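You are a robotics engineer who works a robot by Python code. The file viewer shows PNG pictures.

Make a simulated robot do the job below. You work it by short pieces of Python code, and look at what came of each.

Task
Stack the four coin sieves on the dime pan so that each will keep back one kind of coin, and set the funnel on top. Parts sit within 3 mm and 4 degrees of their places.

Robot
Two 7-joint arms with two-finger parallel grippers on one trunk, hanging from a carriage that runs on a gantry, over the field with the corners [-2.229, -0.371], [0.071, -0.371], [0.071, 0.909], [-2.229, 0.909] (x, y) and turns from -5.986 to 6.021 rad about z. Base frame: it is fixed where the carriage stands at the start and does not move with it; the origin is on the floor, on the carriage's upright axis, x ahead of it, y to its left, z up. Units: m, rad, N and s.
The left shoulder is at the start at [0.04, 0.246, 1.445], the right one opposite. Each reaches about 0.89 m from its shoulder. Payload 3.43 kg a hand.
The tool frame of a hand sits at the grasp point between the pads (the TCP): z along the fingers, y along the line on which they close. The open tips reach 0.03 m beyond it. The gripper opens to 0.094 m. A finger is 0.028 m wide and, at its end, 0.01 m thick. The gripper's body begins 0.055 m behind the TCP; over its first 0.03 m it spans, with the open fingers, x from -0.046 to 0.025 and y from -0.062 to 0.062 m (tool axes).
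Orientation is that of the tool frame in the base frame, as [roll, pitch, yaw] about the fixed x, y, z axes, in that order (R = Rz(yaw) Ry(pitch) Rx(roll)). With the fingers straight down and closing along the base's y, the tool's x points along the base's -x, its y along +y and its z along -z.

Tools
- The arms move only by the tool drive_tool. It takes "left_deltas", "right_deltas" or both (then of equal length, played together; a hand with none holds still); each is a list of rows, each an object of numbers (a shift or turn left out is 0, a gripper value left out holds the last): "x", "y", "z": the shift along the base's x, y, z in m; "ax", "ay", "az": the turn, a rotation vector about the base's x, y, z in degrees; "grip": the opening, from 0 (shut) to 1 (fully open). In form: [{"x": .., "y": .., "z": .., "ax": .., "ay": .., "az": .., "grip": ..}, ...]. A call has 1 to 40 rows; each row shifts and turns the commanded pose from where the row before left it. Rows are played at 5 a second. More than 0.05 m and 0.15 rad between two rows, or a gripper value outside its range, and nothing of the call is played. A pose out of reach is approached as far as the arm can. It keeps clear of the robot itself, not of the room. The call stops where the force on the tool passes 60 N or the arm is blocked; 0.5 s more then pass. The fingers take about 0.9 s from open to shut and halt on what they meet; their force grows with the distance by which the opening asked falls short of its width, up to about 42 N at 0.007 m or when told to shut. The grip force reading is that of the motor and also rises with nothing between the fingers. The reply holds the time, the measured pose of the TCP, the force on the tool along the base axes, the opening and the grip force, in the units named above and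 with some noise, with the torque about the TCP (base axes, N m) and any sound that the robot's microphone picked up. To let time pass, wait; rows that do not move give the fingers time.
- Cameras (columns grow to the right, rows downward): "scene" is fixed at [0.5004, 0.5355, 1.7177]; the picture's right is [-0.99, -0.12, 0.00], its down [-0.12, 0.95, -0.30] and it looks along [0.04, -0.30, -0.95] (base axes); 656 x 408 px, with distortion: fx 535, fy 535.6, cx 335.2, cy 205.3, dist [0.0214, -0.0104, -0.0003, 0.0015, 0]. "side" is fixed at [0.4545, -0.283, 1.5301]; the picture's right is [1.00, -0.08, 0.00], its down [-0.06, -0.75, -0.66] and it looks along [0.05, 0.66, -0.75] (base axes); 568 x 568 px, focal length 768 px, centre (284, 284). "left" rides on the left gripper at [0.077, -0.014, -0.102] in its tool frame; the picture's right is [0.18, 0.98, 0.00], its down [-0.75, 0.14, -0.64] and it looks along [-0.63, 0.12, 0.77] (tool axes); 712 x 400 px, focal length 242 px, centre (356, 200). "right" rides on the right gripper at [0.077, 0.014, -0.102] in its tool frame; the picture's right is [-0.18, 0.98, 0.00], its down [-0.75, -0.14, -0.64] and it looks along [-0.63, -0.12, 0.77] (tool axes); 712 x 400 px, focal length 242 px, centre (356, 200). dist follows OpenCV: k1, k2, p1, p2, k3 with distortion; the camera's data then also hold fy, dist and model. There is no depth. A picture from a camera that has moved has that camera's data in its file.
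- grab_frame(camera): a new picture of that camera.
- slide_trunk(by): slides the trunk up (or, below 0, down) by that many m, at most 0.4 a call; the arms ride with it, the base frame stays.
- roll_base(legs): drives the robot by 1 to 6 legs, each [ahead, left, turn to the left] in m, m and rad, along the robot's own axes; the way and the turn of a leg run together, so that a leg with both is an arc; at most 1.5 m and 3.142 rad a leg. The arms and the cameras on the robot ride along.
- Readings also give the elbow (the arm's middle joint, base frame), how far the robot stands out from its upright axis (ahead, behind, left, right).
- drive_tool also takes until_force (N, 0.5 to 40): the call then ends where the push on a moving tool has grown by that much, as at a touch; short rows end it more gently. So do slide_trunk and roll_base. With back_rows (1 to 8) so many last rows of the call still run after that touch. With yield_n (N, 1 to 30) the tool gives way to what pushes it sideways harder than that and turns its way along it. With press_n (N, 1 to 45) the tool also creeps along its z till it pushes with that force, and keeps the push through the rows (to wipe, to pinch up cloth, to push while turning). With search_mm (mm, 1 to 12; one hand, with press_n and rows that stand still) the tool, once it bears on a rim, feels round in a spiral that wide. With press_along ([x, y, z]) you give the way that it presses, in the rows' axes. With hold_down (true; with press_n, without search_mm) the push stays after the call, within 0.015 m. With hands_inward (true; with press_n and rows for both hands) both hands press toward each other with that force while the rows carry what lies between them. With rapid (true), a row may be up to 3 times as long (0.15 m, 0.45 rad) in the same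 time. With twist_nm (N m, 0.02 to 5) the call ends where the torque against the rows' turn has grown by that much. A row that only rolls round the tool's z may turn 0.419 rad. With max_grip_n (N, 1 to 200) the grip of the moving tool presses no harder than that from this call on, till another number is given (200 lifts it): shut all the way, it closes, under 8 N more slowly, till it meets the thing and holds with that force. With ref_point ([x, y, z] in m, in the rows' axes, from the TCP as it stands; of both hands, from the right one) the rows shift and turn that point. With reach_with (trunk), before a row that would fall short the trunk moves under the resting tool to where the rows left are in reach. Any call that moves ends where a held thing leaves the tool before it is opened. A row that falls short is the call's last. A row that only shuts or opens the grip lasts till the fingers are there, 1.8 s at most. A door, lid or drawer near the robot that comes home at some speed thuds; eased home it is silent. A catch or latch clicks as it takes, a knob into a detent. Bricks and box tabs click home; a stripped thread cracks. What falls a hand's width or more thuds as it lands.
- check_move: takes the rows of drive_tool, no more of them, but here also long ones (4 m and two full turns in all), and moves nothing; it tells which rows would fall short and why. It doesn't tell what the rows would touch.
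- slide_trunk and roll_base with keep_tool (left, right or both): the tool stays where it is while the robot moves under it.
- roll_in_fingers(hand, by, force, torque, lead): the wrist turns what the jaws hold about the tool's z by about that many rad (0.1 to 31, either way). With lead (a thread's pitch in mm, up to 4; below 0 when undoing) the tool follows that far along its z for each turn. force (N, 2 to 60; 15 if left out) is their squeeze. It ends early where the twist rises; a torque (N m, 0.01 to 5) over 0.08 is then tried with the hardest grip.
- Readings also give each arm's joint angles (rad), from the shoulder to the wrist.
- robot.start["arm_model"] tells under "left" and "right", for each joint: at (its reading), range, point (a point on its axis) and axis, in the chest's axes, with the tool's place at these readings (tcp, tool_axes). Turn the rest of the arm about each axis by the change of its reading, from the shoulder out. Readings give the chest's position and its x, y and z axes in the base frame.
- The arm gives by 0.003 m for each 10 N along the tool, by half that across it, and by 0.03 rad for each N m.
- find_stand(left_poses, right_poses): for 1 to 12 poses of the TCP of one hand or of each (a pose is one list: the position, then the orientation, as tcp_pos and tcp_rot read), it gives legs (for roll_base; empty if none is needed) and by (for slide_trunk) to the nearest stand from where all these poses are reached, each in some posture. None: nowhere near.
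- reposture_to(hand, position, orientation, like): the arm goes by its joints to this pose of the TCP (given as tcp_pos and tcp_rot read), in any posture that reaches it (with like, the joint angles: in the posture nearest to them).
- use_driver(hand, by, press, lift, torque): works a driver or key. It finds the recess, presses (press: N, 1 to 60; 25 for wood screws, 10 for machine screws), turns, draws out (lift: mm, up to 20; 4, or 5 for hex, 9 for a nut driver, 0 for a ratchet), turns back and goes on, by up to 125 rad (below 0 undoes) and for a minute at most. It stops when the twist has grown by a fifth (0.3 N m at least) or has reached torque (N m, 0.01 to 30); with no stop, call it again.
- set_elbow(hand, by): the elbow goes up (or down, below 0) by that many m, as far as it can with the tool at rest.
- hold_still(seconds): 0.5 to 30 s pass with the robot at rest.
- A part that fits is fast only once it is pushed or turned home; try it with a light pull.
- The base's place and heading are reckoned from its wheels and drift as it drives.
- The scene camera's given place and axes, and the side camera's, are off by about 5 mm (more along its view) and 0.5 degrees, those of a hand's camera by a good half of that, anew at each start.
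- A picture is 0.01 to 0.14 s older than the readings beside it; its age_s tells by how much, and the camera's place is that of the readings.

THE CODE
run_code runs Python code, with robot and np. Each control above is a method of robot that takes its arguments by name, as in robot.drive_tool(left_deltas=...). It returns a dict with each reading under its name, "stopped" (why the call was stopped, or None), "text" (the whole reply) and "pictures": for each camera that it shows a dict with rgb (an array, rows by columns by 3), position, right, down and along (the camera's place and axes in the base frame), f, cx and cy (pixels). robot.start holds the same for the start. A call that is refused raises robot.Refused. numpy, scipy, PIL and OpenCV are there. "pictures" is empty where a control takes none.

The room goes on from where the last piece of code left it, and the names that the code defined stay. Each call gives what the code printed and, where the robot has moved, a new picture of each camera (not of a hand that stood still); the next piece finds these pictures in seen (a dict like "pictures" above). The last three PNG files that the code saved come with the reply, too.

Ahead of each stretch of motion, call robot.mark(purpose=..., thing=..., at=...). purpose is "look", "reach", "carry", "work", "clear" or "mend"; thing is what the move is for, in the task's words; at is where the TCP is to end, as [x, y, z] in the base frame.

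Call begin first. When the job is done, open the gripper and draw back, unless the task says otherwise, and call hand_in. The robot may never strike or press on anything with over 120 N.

Request:
begin()

```text
The code runs in /workdir/runs/start0.
time_s: 0.0
left_tcp_pos: [0.369, 0.4751, 0.9902]
left_tcp_rot: [-3.142, 0.0, -3.141]
left_contact_force: [-0.3, 0.1, 0.2]
left_wrist_torque: [-0.05, 0.03, 0.0]
left_finger_gap: 0.0941
left_finger_force: 0.1
left_joint angles: [0.024, 0.04, 0.581, 1.815, 0.07, -1.857, -0.649]
left_elbow: [0.0753, 0.2748, 1.1078]
right_tcp_pos: [0.3891, 0.0456, 1.0607]
right_tcp_rot: [3.141, 0.0, 3.141]
right_contact_force: [0.6, 0.4, 0.0]
right_wrist_torque: [0.01, -0.01, 0.0]
right_finger_gap: 0.0941
right_finger_force: 0.1
right_joint angles: [0.208, -0.145, -0.703, 1.761, 0.059, -2.011, 0.663]
right_elbow: [0.1327, -0.1771, 1.1222]
trunk travel left (down, up): [-0.678, 0.103]
robot x, y, heading: [-0.0009, 0.0018, -0.0]
stands out: [0.443, 0.094, 0.538, 0.311]
chest position: [0.0007, -0.0002, 1.446]
chest axes: [[1.0, 0.0, 0.0], [0.0, 1.0, 0.0], [0.0, 0.0, 1.0]]
at 0 s; pictures: scene, right, left, side
```

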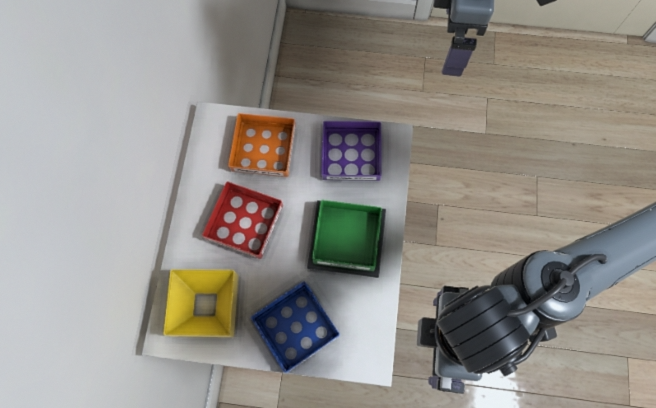

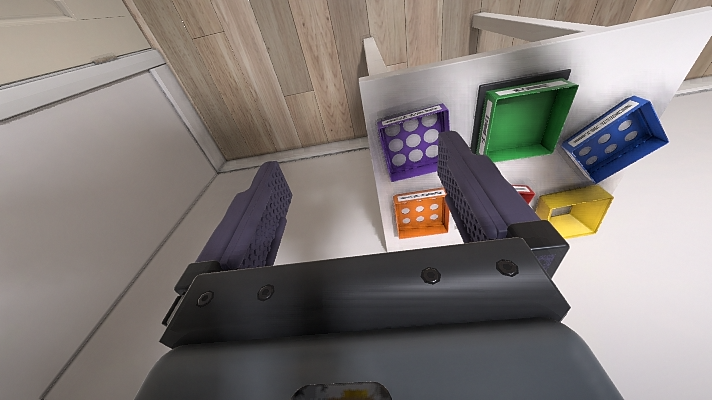

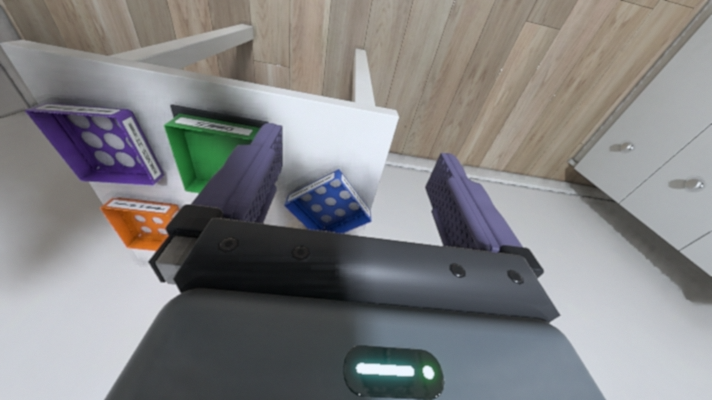

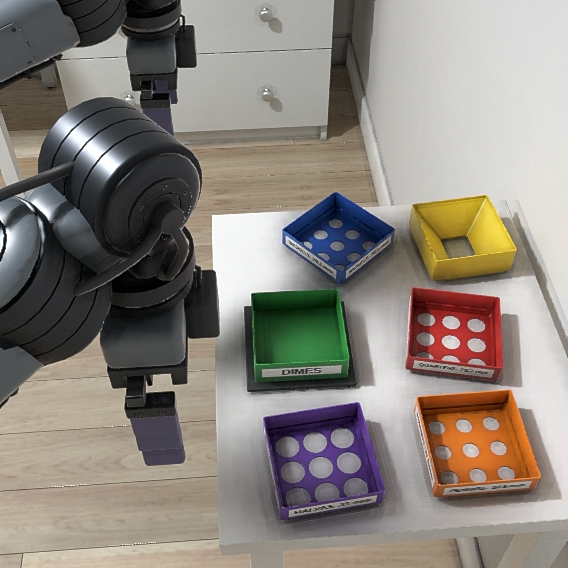

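```python
from PIL import Image
import cv2
S=robot.start
print(S.keys())
for k,p in S['pictures'].items():
    print(k,{a:(b if a!='rgb' else b.shape) for a,b in p.items()})
print(S['arm_model'])
def crop(p,box,s,name):
    im=Image.fromarray(p['rgb'] if isinstance(p,dict) else p).crop(box)
    im=im.resize((int(im.width*s),int(im.height*s)),Image.LANCZOS); im.save(name)
crop(S['pictures']['side'],(220,170,568,540),3.5,'a.png')
crop(S['pictures']['scene'],(130,90,430,400),4,'b.png')
crop(S['pictures']['right'],(360,50,690,260),4,'c.png')
```

```text
dict_keys(['stopped', 'text', 'time_s', 'left_tcp_pos', 'left_tcp_rot', 'left_contact_force', 'left_wrist_torque', 'left_finger_gap', 'left_finger_force', 'left_joint angles', 'left_elbow', 'right_tcp_pos', 'right_tcp_rot', 'right_contact_force', 'right_wrist_torque', 'right_finger_gap', 'right_finger_force', 'right_joint angles', 'right_elbow', 'trunk travel left (down, up)', 'robot x, y, heading', 'stands out', 'chest position', 'chest axes', 'pictures', 'arm_model'])
scene {'position': array([0.5004, 0.5355, 1.7177]), 'right': array([-0.9924, -0.1229,  0.    ]), 'down': array([-0.1171,  0.9459, -0.3025]), 'along': array([ 0.0372, -0.3002, -0.9531]), 'f': 535.0, 'cx': 335.2, 'cy': 205.3, 'fy': 535.6, 'dist': array([ 0.0214, -0.0104, -0.0003,  0.0015,  0.    ]), 'model': 'radial', 'age_s': 0.042, 'rgb': (408, 656, 3)}
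right {'position': array([0.3124, 0.0593, 1.1616]), 'right': array([0.1849, 0.9827, 0.0018]), 'down': array([ 0.7534, -0.1429,  0.642 ]), 'along': array([ 0.6312, -0.1174, -0.7667]), 'f': 242.5, 'cx': 356.0, 'cy': 200.0, 'age_s': 0.045, 'rgb': (400, 712, 3)}
left {'position': array([0.2922, 0.4612, 1.0928]), 'right': array([-1.846e-01,  9.828e-01, -7.000e-04]), 'down': array([0.7534, 0.142 , 0.6421]), 'along': array([ 0.6311,  0.118 , -0.7666]), 'f': 242.5, 'cx': 356.0, 'cy': 200.0, 'age_s': 0.016, 'rgb': (400, 712, 3)}
side {'position': array([ 0.4545, -0.283 ,  1.5301]), 'right': array([ 0.997 , -0.0771,  0.    ]), 'down': array([-0.058 , -0.7498, -0.6591]), 'along': array([ 0.0508,  0.6571, -0.7521]), 'f': 767.6, 'cx': 284.0, 'cy': 284.0, 'age_s': 0.039, 'rgb': (568, 568, 3)}
{'left': {'at': [0.02478, 0.03997, 0.58172, 1.81427, 0.06981, -1.85755, -0.64961], 'range': [[-1.15192, 2.96706], [-0.40143, 2.56563], [-2.56563, 2.56563], [0.03491, 2.51327], [-1.46608, 1.46608], [-2.00713, 2.00713], [-3.00197, 3.00197]], 'point': [[0.04, 0.1732, 0.0], [0.04, 0.2462, 0.0], [0.0425, 0.2502, -0.1015], [0.0745, 0.2769, -0.3371], [0.3091, 0.4303, -0.2872], [0.3688, 0.4757, -0.2651], [0.3688, 0.4757, -0.3201]], 'axis': [[0.0, -1.0, 0.0], [0.9997, 0.0, 0.0247], [-0.0247, -0.0399, 0.9989], [0.5502, -0.8348, -0.0198], [-0.2252, -0.1712, 0.9592], [0.6049, -0.7963, 0.0], [0.0, 0.0, 1.0]], 'slides': [False, False, False, False, False, False, False], 'tcp': [0.3688, 0.4757, -0.4551], 'tool_axes': [[-1.0, 0.0, 0.0], [0.0, 1.0, 0.0], [0.0, 0.0, -1.0]]}, 'right': {'at': [0.207, -0.14521, -0.70407, 1.76051, 0.05934, -2.00992, 0.66288], 'range': [[-1.15192, 2.96706], [-0.40143, 2.56563], [-2.56563, 2.56563], [0.03491, 2.51327], [-1.46608, 1.46608], [-2.00713, 2.00713], [-3.00197, 3.00197]], 'point':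 [[0.04, -0.1732, 0.0], [0.04, -0.2462, 0.0], [0.0607, -0.2315, -0.0984], [0.1316, -0.1771, -0.3203], [0.3333, 0.0014, -0.2278], [0.389, 0.0449, -0.1944], [0.3891, 0.045, -0.2494]], 'axis': [[0.0, -1.0, 0.0], [-0.9786, 0.0, -0.2056], [0.2034, 0.1447, -0.9683], [0.6562, -0.7541, 0.0252], [0.3368, 0.2629, -0.9041], [0.6151, -0.7885, -0.0002], [0.0017, 0.0015, -1.0]], 'slides': [False, False, False, False, False, False, False], 'tcp': [0.3893, 0.0452, -0.3844], 'tool_axes': [[-1.0, 0.0004, -0.0017], [0.0004, 1.0, 0.0015], [0.0017, 0.0015, -1.0]]}}
at 0 s; pictures: a.png, b.png, c.png
```

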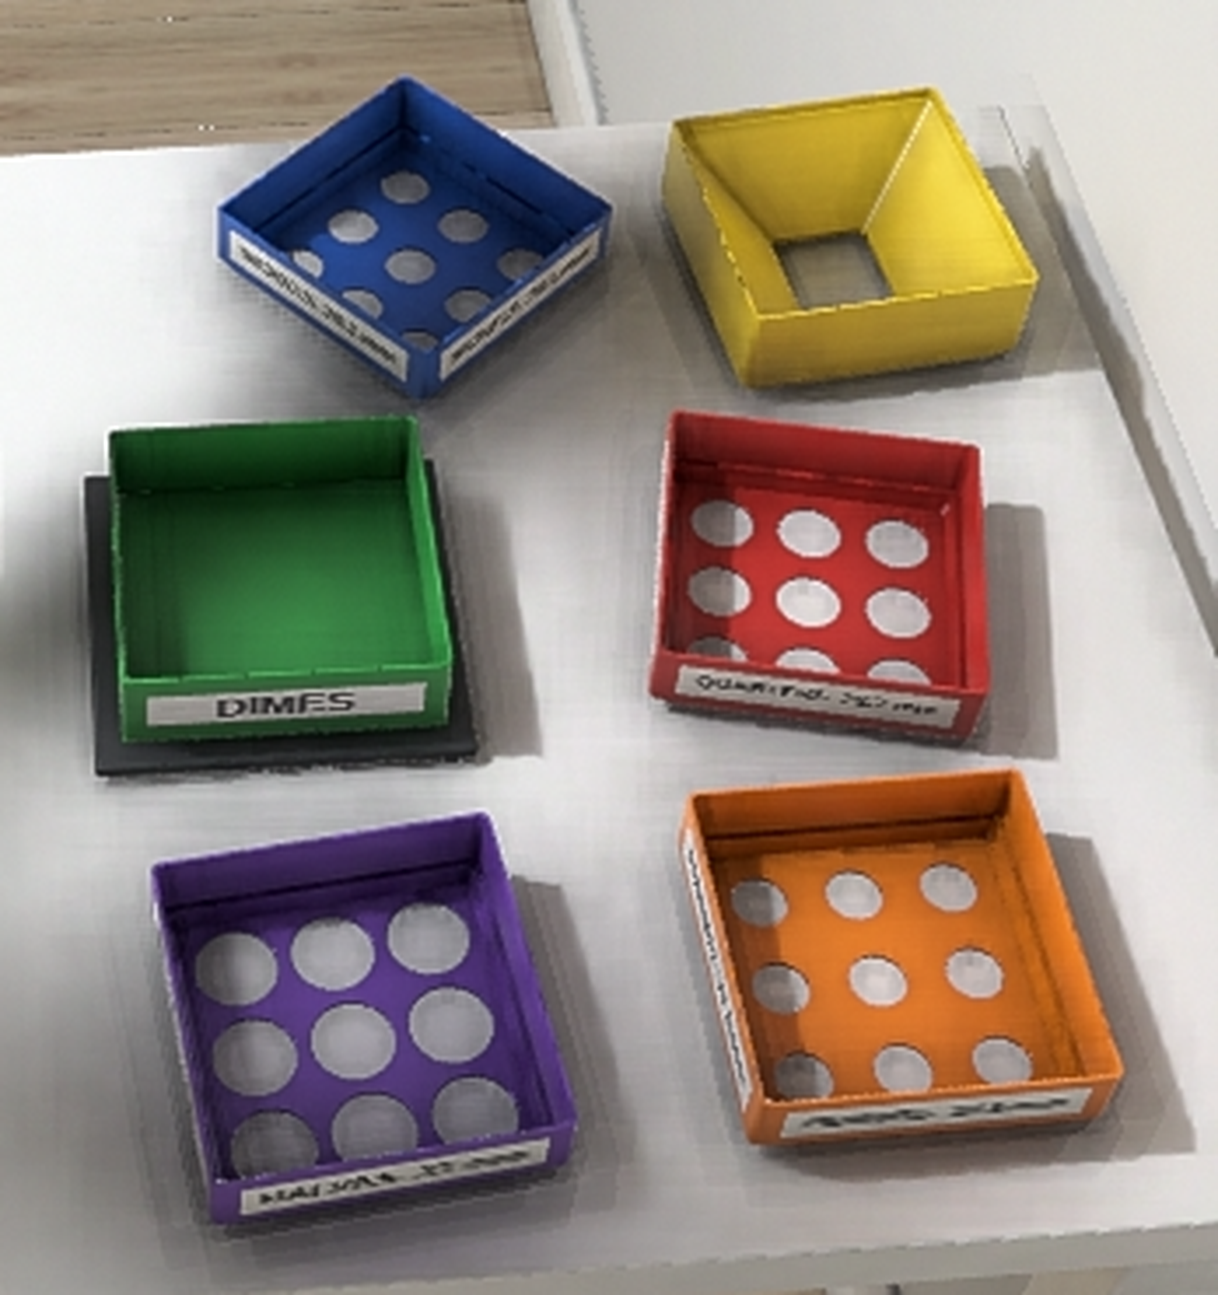

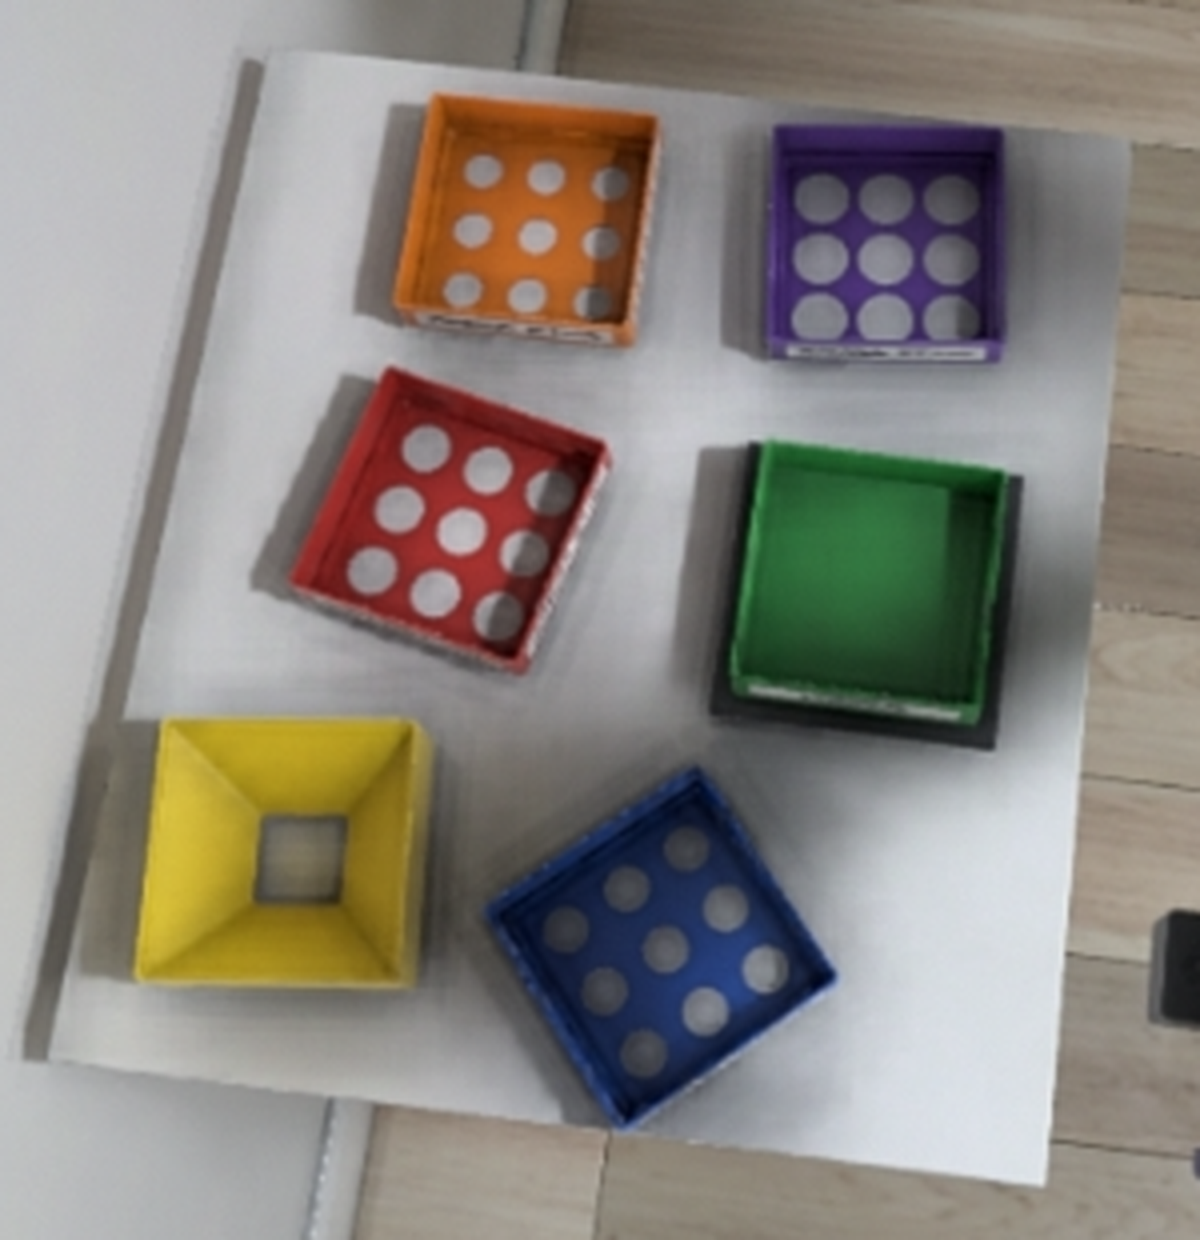

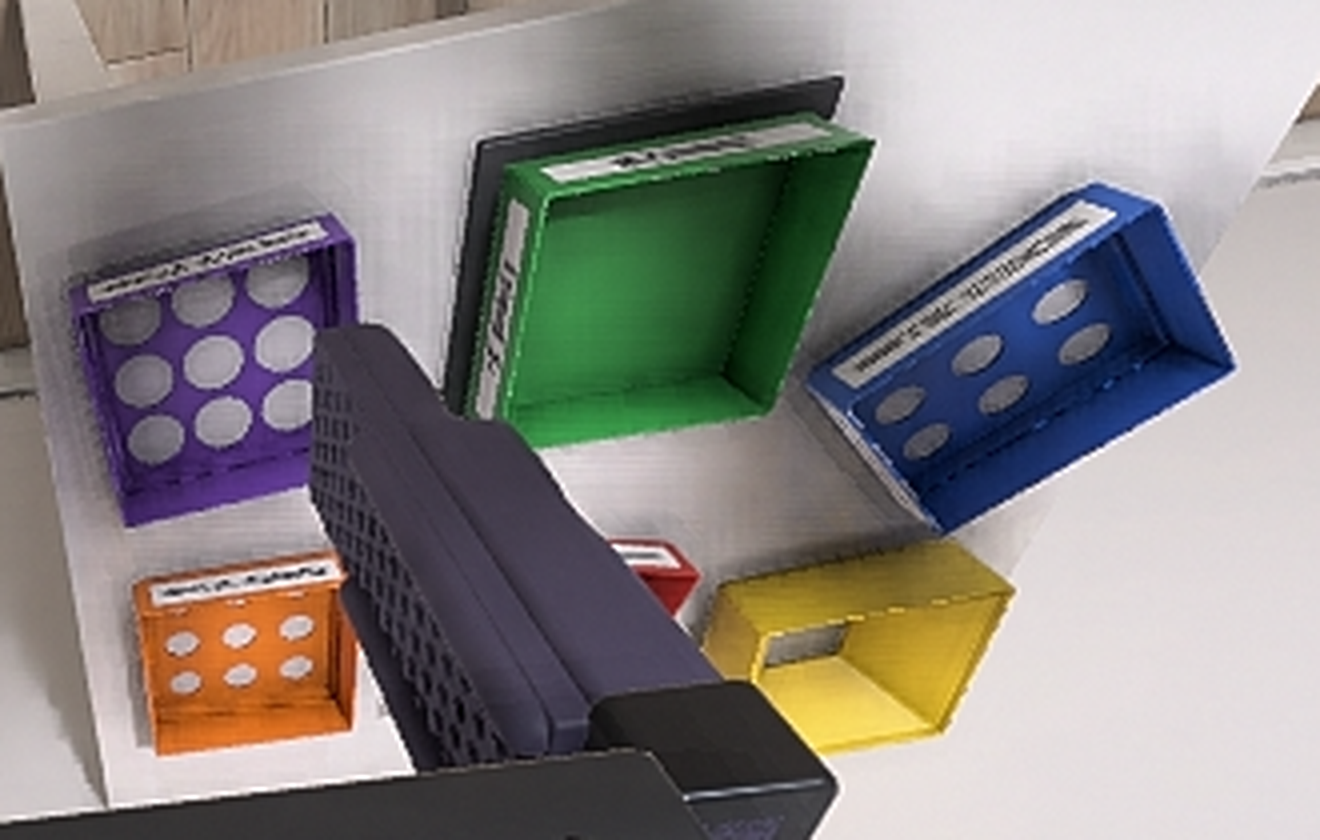

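```python
def avg(cam,n=8):
    fr=[robot.grab_frame(camera=cam) for _ in range(n)]
    ps=[f['pictures'][cam] for f in fr]
    p=dict(ps[-1]); p['rgbf']=np.mean([q['rgb'].astype(float) for q in ps],0); p['rgb']=p['rgbf'].round().astype(np.uint8)
    for k in ['position','right','down','along']: p[k]=np.mean([q[k] for q in ps],0)
    return p
P0={c:avg(c,10) for c in ['scene','side','left','right']}
crop(P0['side'],(230,180,410,400),6,'a.png')
crop(P0['side'],(390,180,568,400),6,'b.png')
crop(P0['side'],(250,380,560,540),5,'c.png')
```

```text
at 0 s; pictures: a.png, b.png, c.png
```

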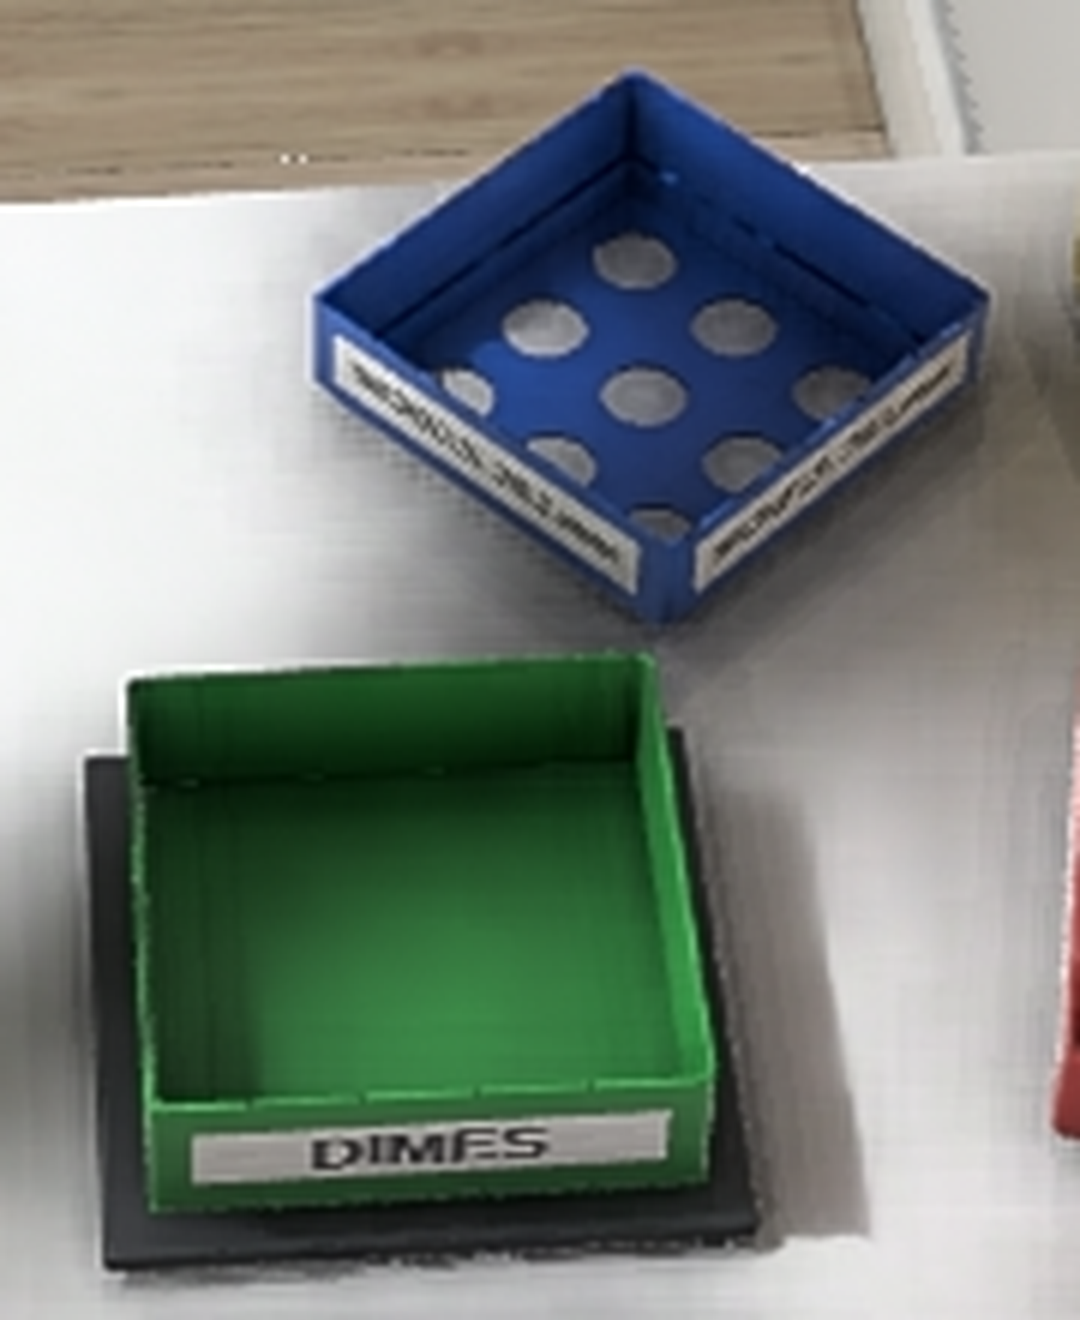

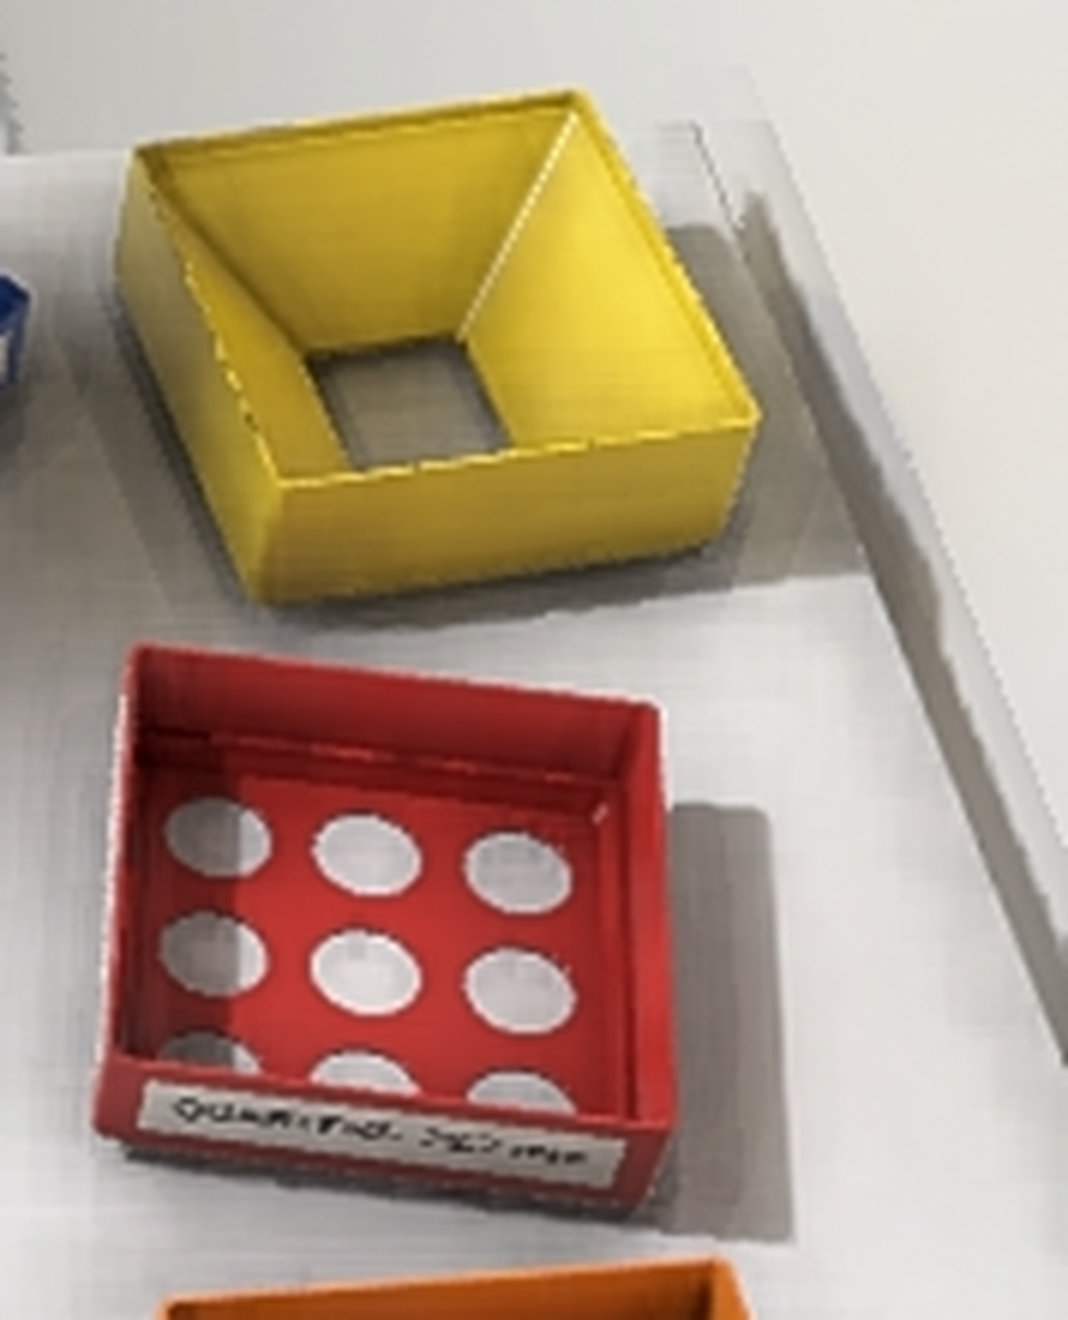

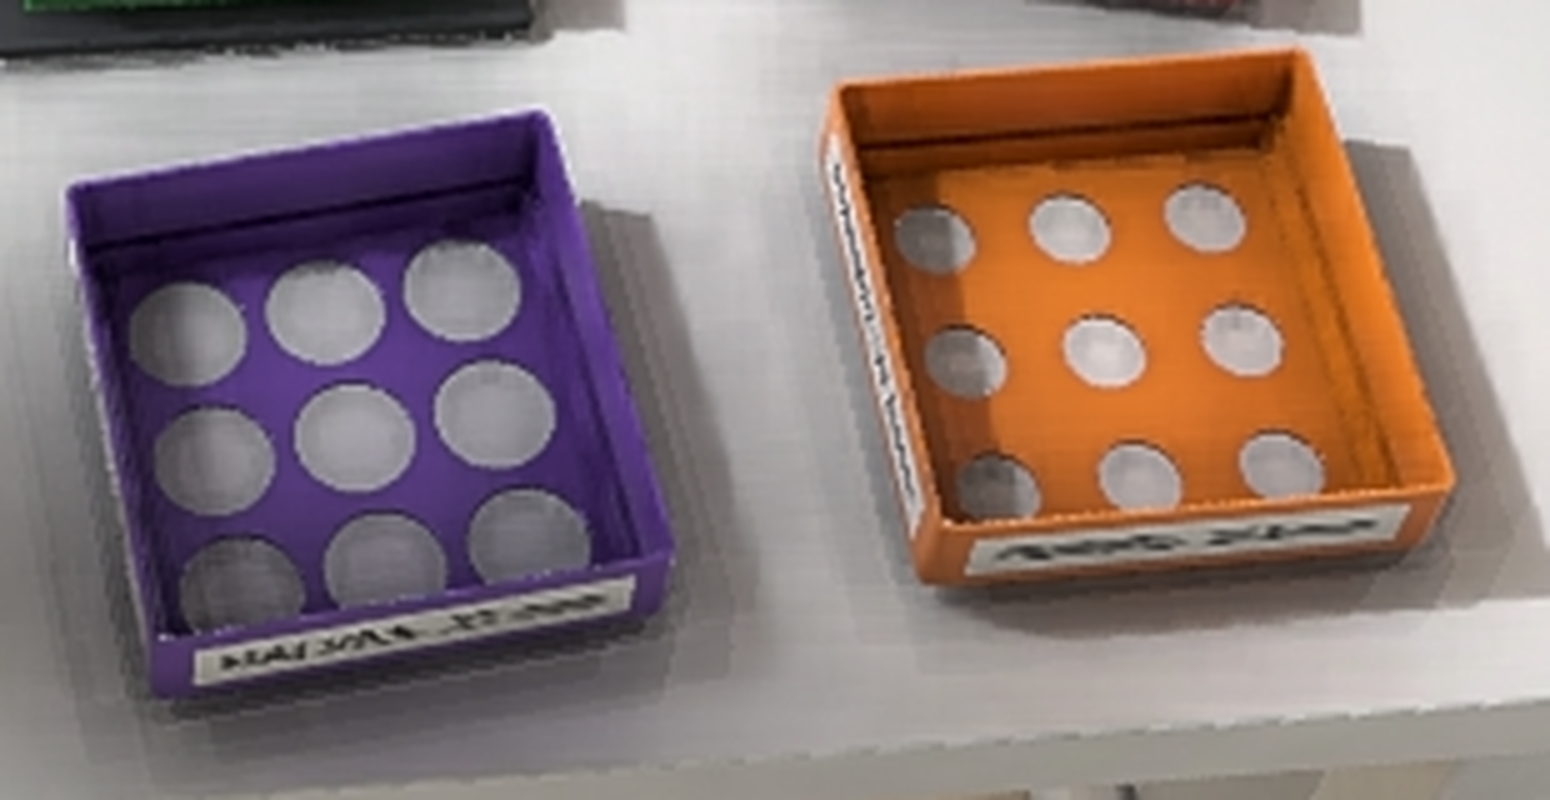

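```python
from scipy.spatial.transform import Rotation as Rot
from scipy.optimize import least_squares
from scipy import ndimage as ndi
def camR(p): 
    R=np.array([p['right'],p['down'],p['along']]); U,_,V=np.linalg.svd(R); return U@V
def proj(p,X,corr=None):
    X=np.atleast_2d(X); R=camR(p); c=np.array(p['position'],float)
    Y=(X-c)@R.T
    if corr is not None: Y=Rot.from_rotvec(corr[3:6]).apply(Y-corr[:3])
    x=Y[:,0]/Y[:,2]; y=Y[:,1]/Y[:,2]
    if 'dist' in p:
        k1,k2,p1,p2,k3=p['dist']; r2=x*x+y*y; g=1+k1*r2+k2*r2**2+k3*r2**3
        x,y=x*g+2*p1*x*y+p2*(r2+2*x*x), y*g+p1*(r2+2*y*y)+2*p2*x*y
    return np.c_[p['f']*x+p['cx'],p.get('fy',p['f'])*y+p['cy']]
def tri(obs,x0=(0.6,0.3,0.8)):
    r=least_squares(lambda X:np.concatenate([proj(p,X,c)[0]-uv for p,uv,c in obs]),x0); return r.x,np.abs(r.fun).max()
def cv(pts,off,s): return np.array(pts)/s+off
# order: (-x,+y),(+x,+y),(+x,-y),(-x,-y)
sideC={'blue':cv([(635,68),(992,294),(665,548),(313,296)],(230,180),6),
'green':cv([(127,678),(652,652),(714,1085),(150,1108)],(230,180),6),
'yellow':cv([(135,146),(583,87),(762,417),(278,488)],(390,180),6),
'red':cv([(133,643),(663,704),(676,1130),(103,1060)],(390,180),6),
'purple':cv([(67,187),(548,108),(675,555),(152,645)],(250,380),5),
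'orange':cv([(836,84),(1306,46),(1455,484),(932,527)],(250,380),5)}
o=(130,90)
sceneC={'orange':cv([(633,325),(394,303),(432,94),(660,115)],o,4),
'purple':cv([(1004,345),(770,342),(774,124),(1004,127)],o,4),
'red':cv([(523,665),(291,580),(388,367),(610,441)],o,4),
'green':cv([(982,705),(729,675),(762,440),(1008,470)],o,4),
'yellow':cv([(401,985),(136,980),(163,718),(417,720)],o,4),
'blue':cv([(624,1130),(485,912),(697,767),(838,975)],o,4)}
np.set_printoptions(precision=4,suppress=True,linewidth=160)
T={}
for k in sideC:
    r=[tri([(P0['side'],sideC[k][i],None),(P0['scene'],sceneC[k][i],None)]) for i in range(4)]
    X=np.array([a for a,b in r]);T[k]=X
    d=np.roll(X,-1,0)-X
    print(k,X.mean(0),'sides',np.linalg.norm(d,axis=1),'ang',np.degrees(np.arctan2(d[:,1],d[:,0])),[round(b,1) for a,b in r]); print(X[:,2])
crop(P0['left'],(10,80,390,260),4,'a.png')
crop(P0['right'],(360,60,690,260),4.5,'b.png')
```

```text
blue [0.5839 0.4634 0.7836] sides [0.1094 0.1106 0.1082 0.1096] ang [ -47.8822 -139.0151  131.5901   41.6028] [np.float64(3.6), np.float64(3.7), np.float64(2.7), np.float64(3.0)]
[0.7843 0.7822 0.7824 0.7856]
green [0.514 0.292 0.794] sides [0.1111 0.1102 0.1111 0.1088] ang [ -0.1229 -90.2831 179.2061  89.7271] [np.float64(3.3), np.float64(3.1), np.float64(2.6), np.float64(3.4)]
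[0.7959 0.7944 0.7917 0.7941]
yellow [0.7513 0.4442 0.7948] sides [0.1103 0.1109 0.111  0.1118] ang [   5.8683  -83.4868 -173.6832   96.1743] [np.float64(4.1), np.float64(3.5), np.float64(3.5), np.float64(3.2)]
[0.7941 0.7944 0.7955 0.7951]
red [0.7071 0.2841 0.7833] sides [0.1124 0.1091 0.1122 0.1107] ang [ -13.3656 -102.9429  167.4723   77.1386] [np.float64(4.4), np.float64(4.0), np.float64(3.7), np.float64(3.1)]
[0.7839 0.784  0.7818 0.7837]
purple [0.5253 0.124  0.783 ] sides [0.1106 0.1118 0.111  0.1115] ang [   6.0467  -83.9922 -174.1083   95.816 ] [np.float64(2.9), np.float64(3.7), np.float64(3.1), np.float64(3.0)]
[0.7821 0.7829 0.7834 0.7836]
orange [0.6966 0.1316 0.7839] sides [0.1111 0.11   0.1125 0.109 ] ang [   1.2254  -88.7501 -179.2755   90.4895] [np.float64(4.3), np.float64(3.2), np.float64(3.4), np.float64(2.9)]
[0.7851 0.784  0.7828 0.7836]
at 0 s; pictures: a.png, b.png
```

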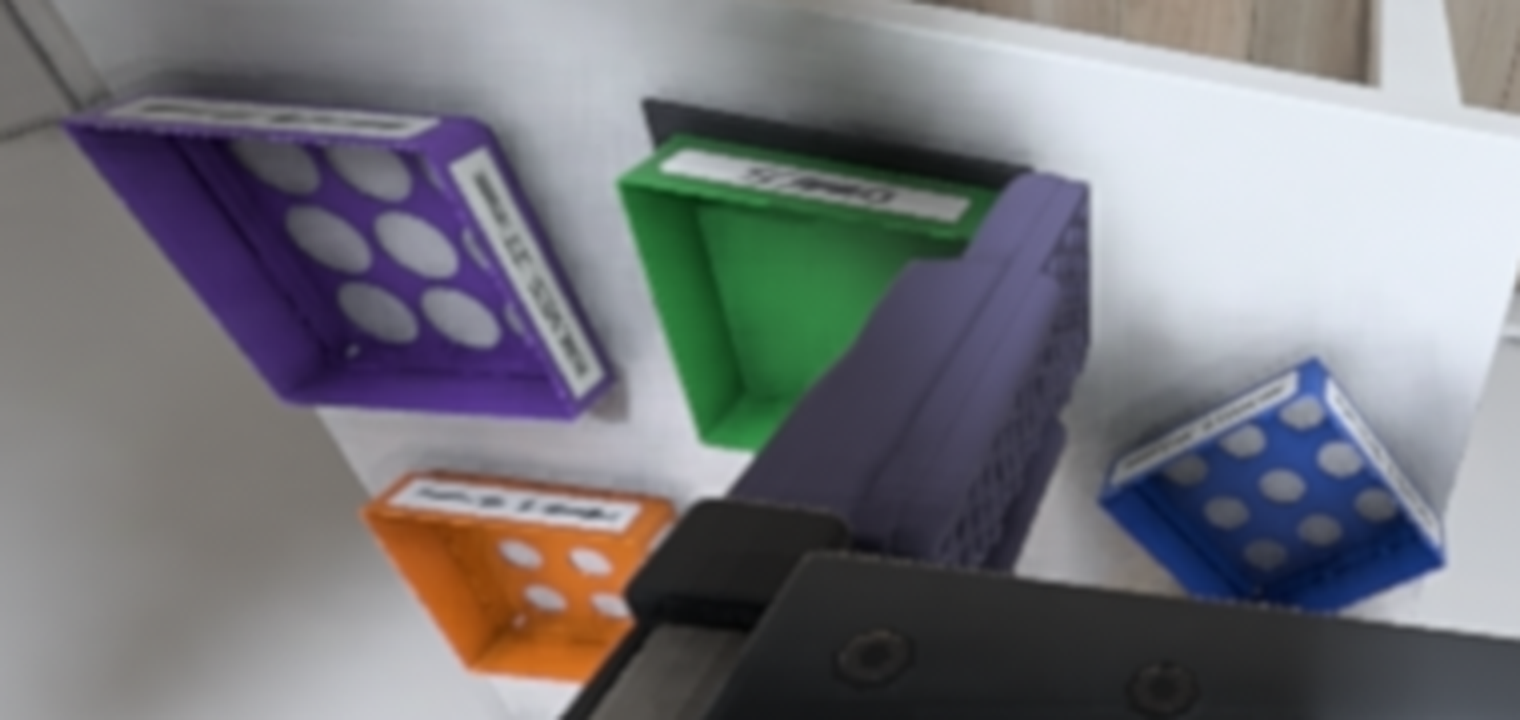

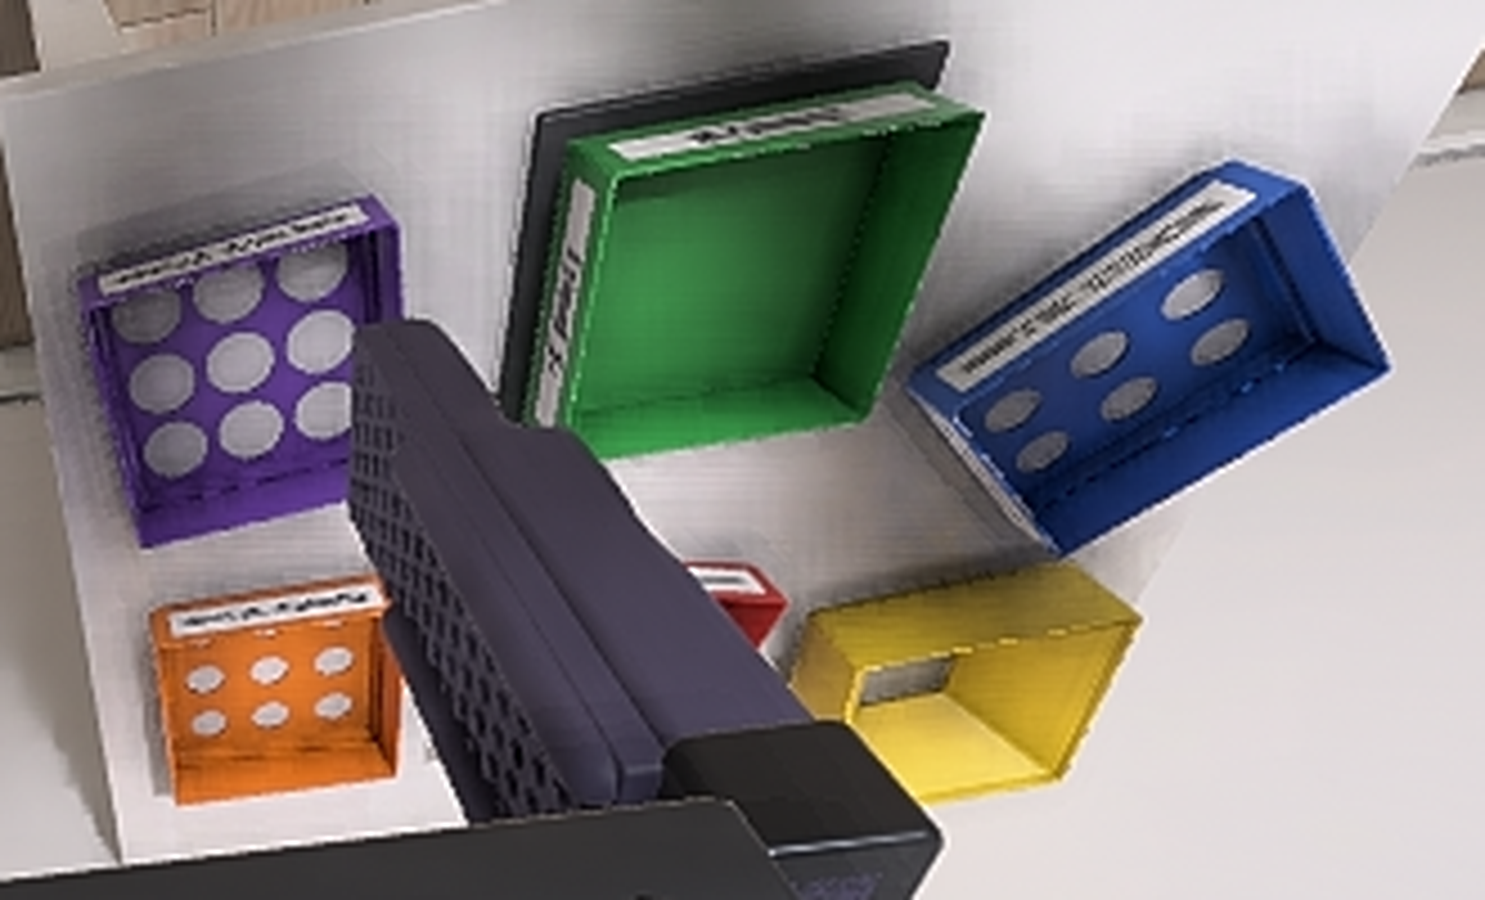

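```python
leftC={'purple':{0:(572,418),1:(281,404),3:(425,133),2:None},}
# corner index: 0(-x,+y) 1(+x,+y) 2(+x,-y) 3(-x,-y)
def d2(d,off,s): return {k:np.array(v)/s+off for k,v in d.items()}
leftC={'purple':d2({0:(425,133),1:(572,418),2:(281,404),3:(65,122)},(10,80),4),
'green':d2({3:(617,181),2:(701,441)},(10,80),4),
'orange':d2({3:(361,511),2:(470,672)},(10,80),4),
'blue':d2({0:(1447,565),2:(1098,497)},(10,80),4)}
rightC={'purple':d2({2:(142,548),0:(399,222)},(360,60),4.5),
'green':d2({0:(987,112),1:(866,423),3:(610,175)},(360,60),4.5),
'blue':d2({0:(1392,368),1:(1060,556),3:(1310,188)},(360,60),4.5),
'orange':d2({2:(177,804),1:(397,775)},(360,60),4.5),
'yellow':d2({0:(1143,618),1:(1063,779),3:(856,668)},(360,60),4.5)}
names=['green','orange','blue','red','purple','yellow']
sg=np.array([[-1,1],[1,1],[1,-1],[-1,-1]])
def Rz(a): return np.array([[np.cos(a),-np.sin(a),0],[np.sin(a),np.cos(a),0],[0,0,1]])
def corners(x,y,z,a,W): return np.c_[sg*W/2,np.zeros(4)]@Rz(a).T+[x,y,z]
init={k:np.r_[T[k].mean(0),np.arctan2(*(T[k][1]-T[k][0])[[1,0]])] for k in names}
for cam,C in [('left',leftC),('right',rightC)]:
    for k in C:
        print(cam,k,np.round(proj(P0[cam],corners(*init[k],.11)),1).tolist(),{i:v.round(1).tolist() for i,v in C[k].items()})
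```

```text
left purple [[111.5, 114.8], [150.9, 183.7], [77.4, 179.1], [20.4, 107.9]] {0: [116.2, 113.2], 1: [153.0, 184.5], 2: [80.2, 181.0], 3: [26.2, 110.5]}
left green [[248.2, 137.8], [254.6, 200.3], [181.6, 190.2], [158.5, 122.7]] {3: [164.2, 125.2], 2: [185.2, 190.2]}
left orange [[164.3, 214.2], [182.6, 253.1], [123.9, 247.4], [95.2, 206.5]] {3: [100.2, 207.8], 2: [127.5, 248.0]}
left blue [[369.5, 219.9], [320.0, 241.0], [280.8, 204.5], [334.3, 176.3]] {0: [371.8, 221.2], 2: [284.5, 204.2]}
right purple [[446.4, 106.1], [449.9, 165.0], [390.4, 179.3], [376.8, 126.0]] {2: [391.6, 181.8], 0: [448.7, 109.3]}
right green [[576.2, 81.4], [550.8, 150.5], [482.9, 160.9], [494.1, 96.4]] {0: [579.3, 84.9], 1: [552.4, 154.0], 3: [495.6, 98.9]}
right blue [[668.0, 138.0], [595.3, 180.7], [569.2, 149.4], [646.4, 96.8]] {0: [669.3, 141.8], 1: [595.6, 183.6], 3: [651.1, 101.8]}
right orange [[448.5, 193.3], [446.9, 230.4], [398.4, 237.2], [393.3, 202.0]] {2: [399.3, 238.7], 1: [448.2, 232.2]}
right yellow [[612.2, 193.6], [594.0, 230.9], [539.6, 240.3], [549.5, 205.9]] {0: [614.0, 197.3], 1: [596.2, 233.1], 3: [550.2, 208.4]}
at 0 s; pictures: none, as the robot has not moved
```

```python
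def sat(p):
    f=p.get('rgbf',p['rgb']).astype(np.float32); return (f.max(2)-f.min(2))/(f.max(2)+8)
def holes(p,pose,zf,pitch=0.03,corr=None,s=4,thr=0.35):
    """centroids of pale holes near predicted ones"""
    sa=cv2.resize(sat(p),None,fx=s,fy=s,interpolation=cv2.INTER_CUBIC)
    lab,n=ndi.label(sa<thr)
    out={}
    for i in (-1,0,1):
        for j in (-1,0,1):
            X=Rz(pose[3])@[i*pitch,j*pitch,0]+[pose[0],pose[1],zf]
            uv=proj(p,X,corr)[0]
            u,v=(uv*s).astype(int)
            if not(0<=u<lab.shape[1] and 0<=v<lab.shape[0]): continue
            l=lab[v,u]
            if l==0: continue
            m=(lab==l)
            if m.sum()>1500*s*s*3 or m.sum()<12*s*s: continue
            cs,_=cv2.findContours(m.astype(np.uint8),cv2.RETR_EXTERNAL,cv2.CHAIN_APPROX_NONE)
            c=max(cs,key=len)
            e=cv2.fitEllipse(c)
            q=c[:,0,:]-np.array(e[0]); a=np.radians(e[2]); q=q@np.array([[np.cos(a),-np.sin(a)],[np.sin(a),np.cos(a)]])
            rr=np.hypot(q[:,0]/(e[1][0]/2),q[:,1]/(e[1][1]/2))
            out[(i,j)]=((np.array(e[0])+.5)/s,np.array(e[1])/s,rr.std())
    return out
HO={}
for cam in P0:
    for k in ['orange','blue','red','purple']:
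        h=holes(P0[cam],init[k],0.748)
        HO[cam,k]=h
        print(cam,k,[(ij,v[0].round(1).tolist(),v[1].round(1).tolist(),round(v[2],3)) for ij,v in h.items()])
```

```text
scene orange [((-1, -1), [282.6, 135.9], [7.3, 8.3], np.float64(0.024)), ((-1, 0), [280.2, 150.7], [7.3, 8.5], np.float64(0.02)), ((-1, 1), [278.1, 165.8], [7.3, 8.8], np.float64(0.031)), ((0, -1), [266.6, 134.3], [7.6, 8.5], np.float64(0.018)), ((0, 0), [264.4, 149.1], [7.8, 8.7], np.float64(0.021)), ((0, 1), [261.9, 164.2], [8.0, 9.1], np.float64(0.019)), ((1, -1), [250.8, 132.8], [7.3, 8.6], np.float64(0.017)), ((1, 0), [248.2, 147.5], [7.6, 8.7], np.float64(0.019)), ((1, 1), [245.7, 162.6], [7.9, 8.9], np.float64(0.017))]
scene blue [((-1, -1), [321.7, 332.4], [11.5, 12.2], np.float64(0.017)), ((-1, 0), [306.4, 343.1], [11.4, 11.8], np.float64(0.017)), ((-1, 1), [291.0, 353.6], [11.0, 11.7], np.float64(0.017)), ((0, -1), [311.5, 317.0], [11.2, 11.5], np.float64(0.014)), ((0, 0), [296.4, 327.4], [10.9, 11.4], np.float64(0.015)), ((0, 1), [281.1, 337.8], [10.9, 11.4], np.float64(0.016)), ((1, -1), [301.7, 302.2], [10.6, 11.0], np.float64(0.014)), ((1, 0), [286.7, 312.3], [10.6, 11.1], np.float64(0.012)), ((1, 1), [271.6, 322.5], [10.4, 10.9], np.float64(0.015))]
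scene red [((-1, -1), [267.5, 213.2], [11.0, 12.1], np.float64(0.019)), ((-1, 0), [261.1, 228.4], [11.2, 12.0], np.float64(0.019)), ((-1, 1), [254.4, 244.2], [11.7, 12.4], np.float64(0.014)), ((0, -1), [252.1, 207.6], [11.3, 12.1], np.float64(0.014)), ((0, 0), [245.5, 222.9], [11.4, 12.4], np.float64(0.014)), ((0, 1), [238.8, 238.5], [11.7, 12.6], np.float64(0.012)), ((1, -1), [236.6, 202.2], [11.1, 12.1], np.float64(0.014)), ((1, 0), [229.9, 217.3], [11.2, 12.2], np.float64(0.013)), ((1, 1), [223.1, 232.7], [11.4, 12.5], np.float64(0.013))]
scene purple [((-1, -1), [367.9, 140.0], [12.9, 14.3], np.float64(0.014)), ((-1, 0), [367.9, 155.0], [13.4, 14.4], np.float64(0.012)), ((0, -1), [351.6, 139.9], [12.9, 14.4], np.float64(0.015)), ((0, 0), [351.5, 154.8], [13.3, 14.4], np.float64(0.013)), ((1, -1), [335.5, 139.6], [12.8, 14.1], np.float64(0.014)), ((1, 0), [335.2, 154.6], [13.2, 14.2], np.float64(0.014))]
side orange [((-1, -1), [449.6, 477.9], [11.6, 16.9], np.float64(0.072)), ((-1, 0), [443.2, 452.7], [12.3, 16.2], np.float64(0.015)), ((-1, 1), [437.0, 427.9], [11.8, 15.8], np.float64(0.018)), ((0, -1), [477.9, 475.8], [12.7, 16.7], np.float64(0.037)), ((0, 0), [470.8, 450.5], [12.7, 16.3], np.float64(0.014)), ((0, 1), [464.0, 425.9], [12.2, 15.8], np.float64(0.014)), ((1, -1), [506.2, 473.5], [12.4, 16.8], np.float64(0.036)), ((1, 0), [498.5, 448.2], [12.5, 16.3], np.float64(0.015)), ((1, 1), [491.0, 423.7], [11.8, 16.0], np.float64(0.015))]
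side blue [((-1, -1), [312.2, 258.3], [8.8, 86.0], np.float64(0.091)), ((-1, 0), [320.8, 234.8], [9.2, 13.8], np.float64(0.017)), ((-1, 1), [335.8, 223.6], [8.7, 13.3], np.float64(0.025)), ((0, 0), [337.4, 246.1], [9.3, 13.8], np.float64(0.018)), ((0, 1), [352.4, 234.7], [9.0, 13.5], np.float64(0.019)), ((1, 0), [353.4, 257.2], [8.4, 12.8], np.float64(0.075)), ((1, 1), [368.4, 245.4], [8.0, 12.8], np.float64(0.086))]
side red [((-1, 0), [425.6, 339.1], [12.9, 17.8], np.float64(0.017)), ((-1, 1), [426.5, 319.6], [12.3, 17.5], np.float64(0.016)), ((0, 0), [451.0, 342.1], [13.4, 18.3], np.float64(0.012)), ((0, 1), [451.2, 322.5], [12.9, 18.0], np.float64(0.013)), ((1, 0), [476.6, 345.2], [13.5, 18.4], np.float64(0.013)), ((1, 1), [476.3, 325.5], [12.9, 18.0], np.float64(0.013))]
side purple [((-1, -1), [297.8, 497.7], [20.0, 27.9], np.float64(0.09)), ((-1, 0), [292.7, 472.3], [22.3, 25.2], np.float64(0.011)), ((-1, 1), [287.5, 446.9], [21.5, 24.4], np.float64(0.011)), ((0, -1), [326.9, 492.6], [19.5, 26.9], np.float64(0.073)), ((0, 0), [320.9, 467.7], [21.9, 24.7], np.float64(0.009)), ((0, 1), [315.0, 442.5], [21.1, 24.3], np.float64(0.009)), ((1, -1), [355.4, 487.5], [19.3, 26.1], np.float64(0.068)), ((1, 0), [348.9, 462.9], [21.8, 24.7], np.float64(0.009)), ((1, 1), [342.4, 438.1], [20.8, 24.2], np.float64(0.01))]
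left orange [((0, -1), [140.1, 218.6], [5.1, 10.2], np.float64(0.023)), ((0, 0), [157.6, 220.5], [5.3, 10.1], np.float64(0.028)), ((1, -1), [146.2, 229.6], [4.8, 9.7], np.float64(0.028))]
left blue [((0, 0), [330.6, 201.6], [7.7, 10.7], np.float64(0.02)), ((0, 1), [340.0, 212.6], [7.0, 9.8], np.float64(0.017)), ((1, 0), [316.6, 208.1], [7.1, 10.2], np.float64(0.022))]
left red []
left purple [((0, -1), [92.2, 139.8], [12.3, 24.5], np.float64(0.013)), ((0, 0), [114.1, 141.3], [12.7, 24.2], np.float64(0.012)), ((1, -1), [104.5, 158.1], [11.3, 22.7], np.float64(0.014)), ((1, 0), [125.2, 159.5], [11.8, 22.4], np.float64(0.013))]
right orange []
right blue [((-1, -1), [604.3, 122.3], [8.8, 116.8], np.float64(0.096)), ((0, -1), [604.3, 122.3], [8.8, 116.8], np.float64(0.096)), ((1, -1), [604.3, 122.3], [8.8, 116.8], np.float64(0.096))]
right red []
right purple [((0, -1), [396.0, 145.2], [13.0, 15.1], np.float64(0.019)), ((0, 0), [413.4, 140.6], [12.9, 15.8], np.float64(0.016)), ((1, -1), [399.1, 159.8], [11.9, 14.3], np.float64(0.018)), ((1, 0), [415.7, 155.5], [12.1, 14.9], np.float64(0.017))]
at 0 s; pictures: none, as the robot has not moved
```

```python
cams=['scene','side','left','right']
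CC={'scene':{k:dict(enumerate(v)) for k,v in sceneC.items()},'side':{k:dict(enumerate(v)) for k,v in sideC.items()},'left':leftC,'right':rightC}
def unpack(x):
    d={'corr':{c:x[6*i:6*i+6] for i,c in enumerate(cams)}}
    d['pose']={k:x[24+3*i:27+3*i] for i,k in enumerate(names)}
    d['zs'],d['zg'],d['zy'],d['zf'],d['W'],d['pitch']=x[42:48]
    return d
def ztop(d,k): return d['zg'] if k=='green' else d['zy'] if k=='yellow' else d['zs']
def res(x):
    d=unpack(x); r=[]
    for c in cams:
        co=d['corr'][c]
        for k,v in CC[c].items():
            px,py,a=d['pose'][k]; U=proj(P0[c],corners(px,py,ztop(d,k),a,d['W']),co)
            for i,uv in v.items(): r+=list((U[i]-uv)/0.6)
        for k in ['orange','blue','red','purple']:
            px,py,a=d['pose'][k]
            for (i,j),v in HO[c,k].items():
                if v[2]<0.03:
                    X=Rz(a)@[i*d['pitch'],j*d['pitch'],0]+[px,py,d['zf']]
                    r+=list((proj(P0[c],X,co)[0]-v[0])/0.25)
        sp,sr=(np.array([.003,.003,.006]),np.radians(.35)) if c in('scene','side') else (np.array([.002,.002,.003]),np.radians(.3))
        r+=list(co[:3]/sp)+list(co[3:]/sr)
    return np.array(r)
x0=np.r_[np.zeros(24),np.concatenate([init[k][[0,1,3]] for k in names]),.783,.794,.795,.748,.11,.03]
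fit=least_squares(res,x0,loss='soft_l1',x_scale=.01)
D=unpack(fit.x); cov=np.linalg.inv(fit.jac.T@fit.jac); sd=np.sqrt(np.diag(cov))
print(np.sqrt(np.mean(fit.fun**2)))
for c in cams: print(c,D['corr'][c][:3]*1000,np.degrees(D['corr'][c][3:]))
for k in names: print(k,D['pose'][k][:2],np.degrees(D['pose'][k][2]))
print({k:round(D[k],4) for k in ['zs','zg','zy','zf','W','pitch']}); print(sd[24:])
for k in ['orange','blue','red','purple']:
    for c in ['scene','side']:
        v=HO[c,k][(0,0)]; X=np.r_[D['pose'][k][:2],D['zf']]
        print(k,c,round(v[1][1]/np.linalg.norm(proj(P0[c],X+[.005,0,0])-proj(P0[c],X-[.005,0,0]))*10,1))
```

```text
0.7568154038456381
scene [-4.4343  0.6862 -4.5135] [ 0.0177  0.1854 -0.1036]
side [ 0.2861 -0.1354  2.0815] [-0.1468  0.1065  0.1538]
left [-1.5145  0.5915 -1.9539] [-0.0548 -0.0234 -0.0568]
right [ 0.2121 -4.2024 -0.2022] [ 0.1341 -0.0138  0.1005]
green [0.5156 0.2953] -0.5637461796798543
orange [0.6984 0.1351] 0.8395732652970406
blue [0.5862 0.4668] -48.897229376357224
red [0.7092 0.288 ] -13.058173766822243
purple [0.5266 0.1263] 6.019244761065731
yellow [0.7535 0.4479] 6.43988058300637
{'zs': np.float64(0.7842), 'zg': np.float64(0.7943), 'zy': np.float64(0.7963), 'zf': np.float64(0.7514), 'W': np.float64(0.1106), 'pitch': np.float64(0.032)}
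[0.0023 0.0018 0.0048 0.0029 0.0019 0.0038 0.0027 0.0024 0.0041 0.0031 0.0019 0.0041 0.0022 0.0017 0.0037 0.0034 0.0025 0.0056 0.0032 0.0031 0.0032 0.0033
 0.0007 0.0002]
orange scene 17.2
orange side 18.8
blue scene 20.2
blue side 19.6
red scene 23.4
red side 23.5
purple scene 28.2
purple side 27.7
at 0 s; pictures: none, as the robot has not moved
```

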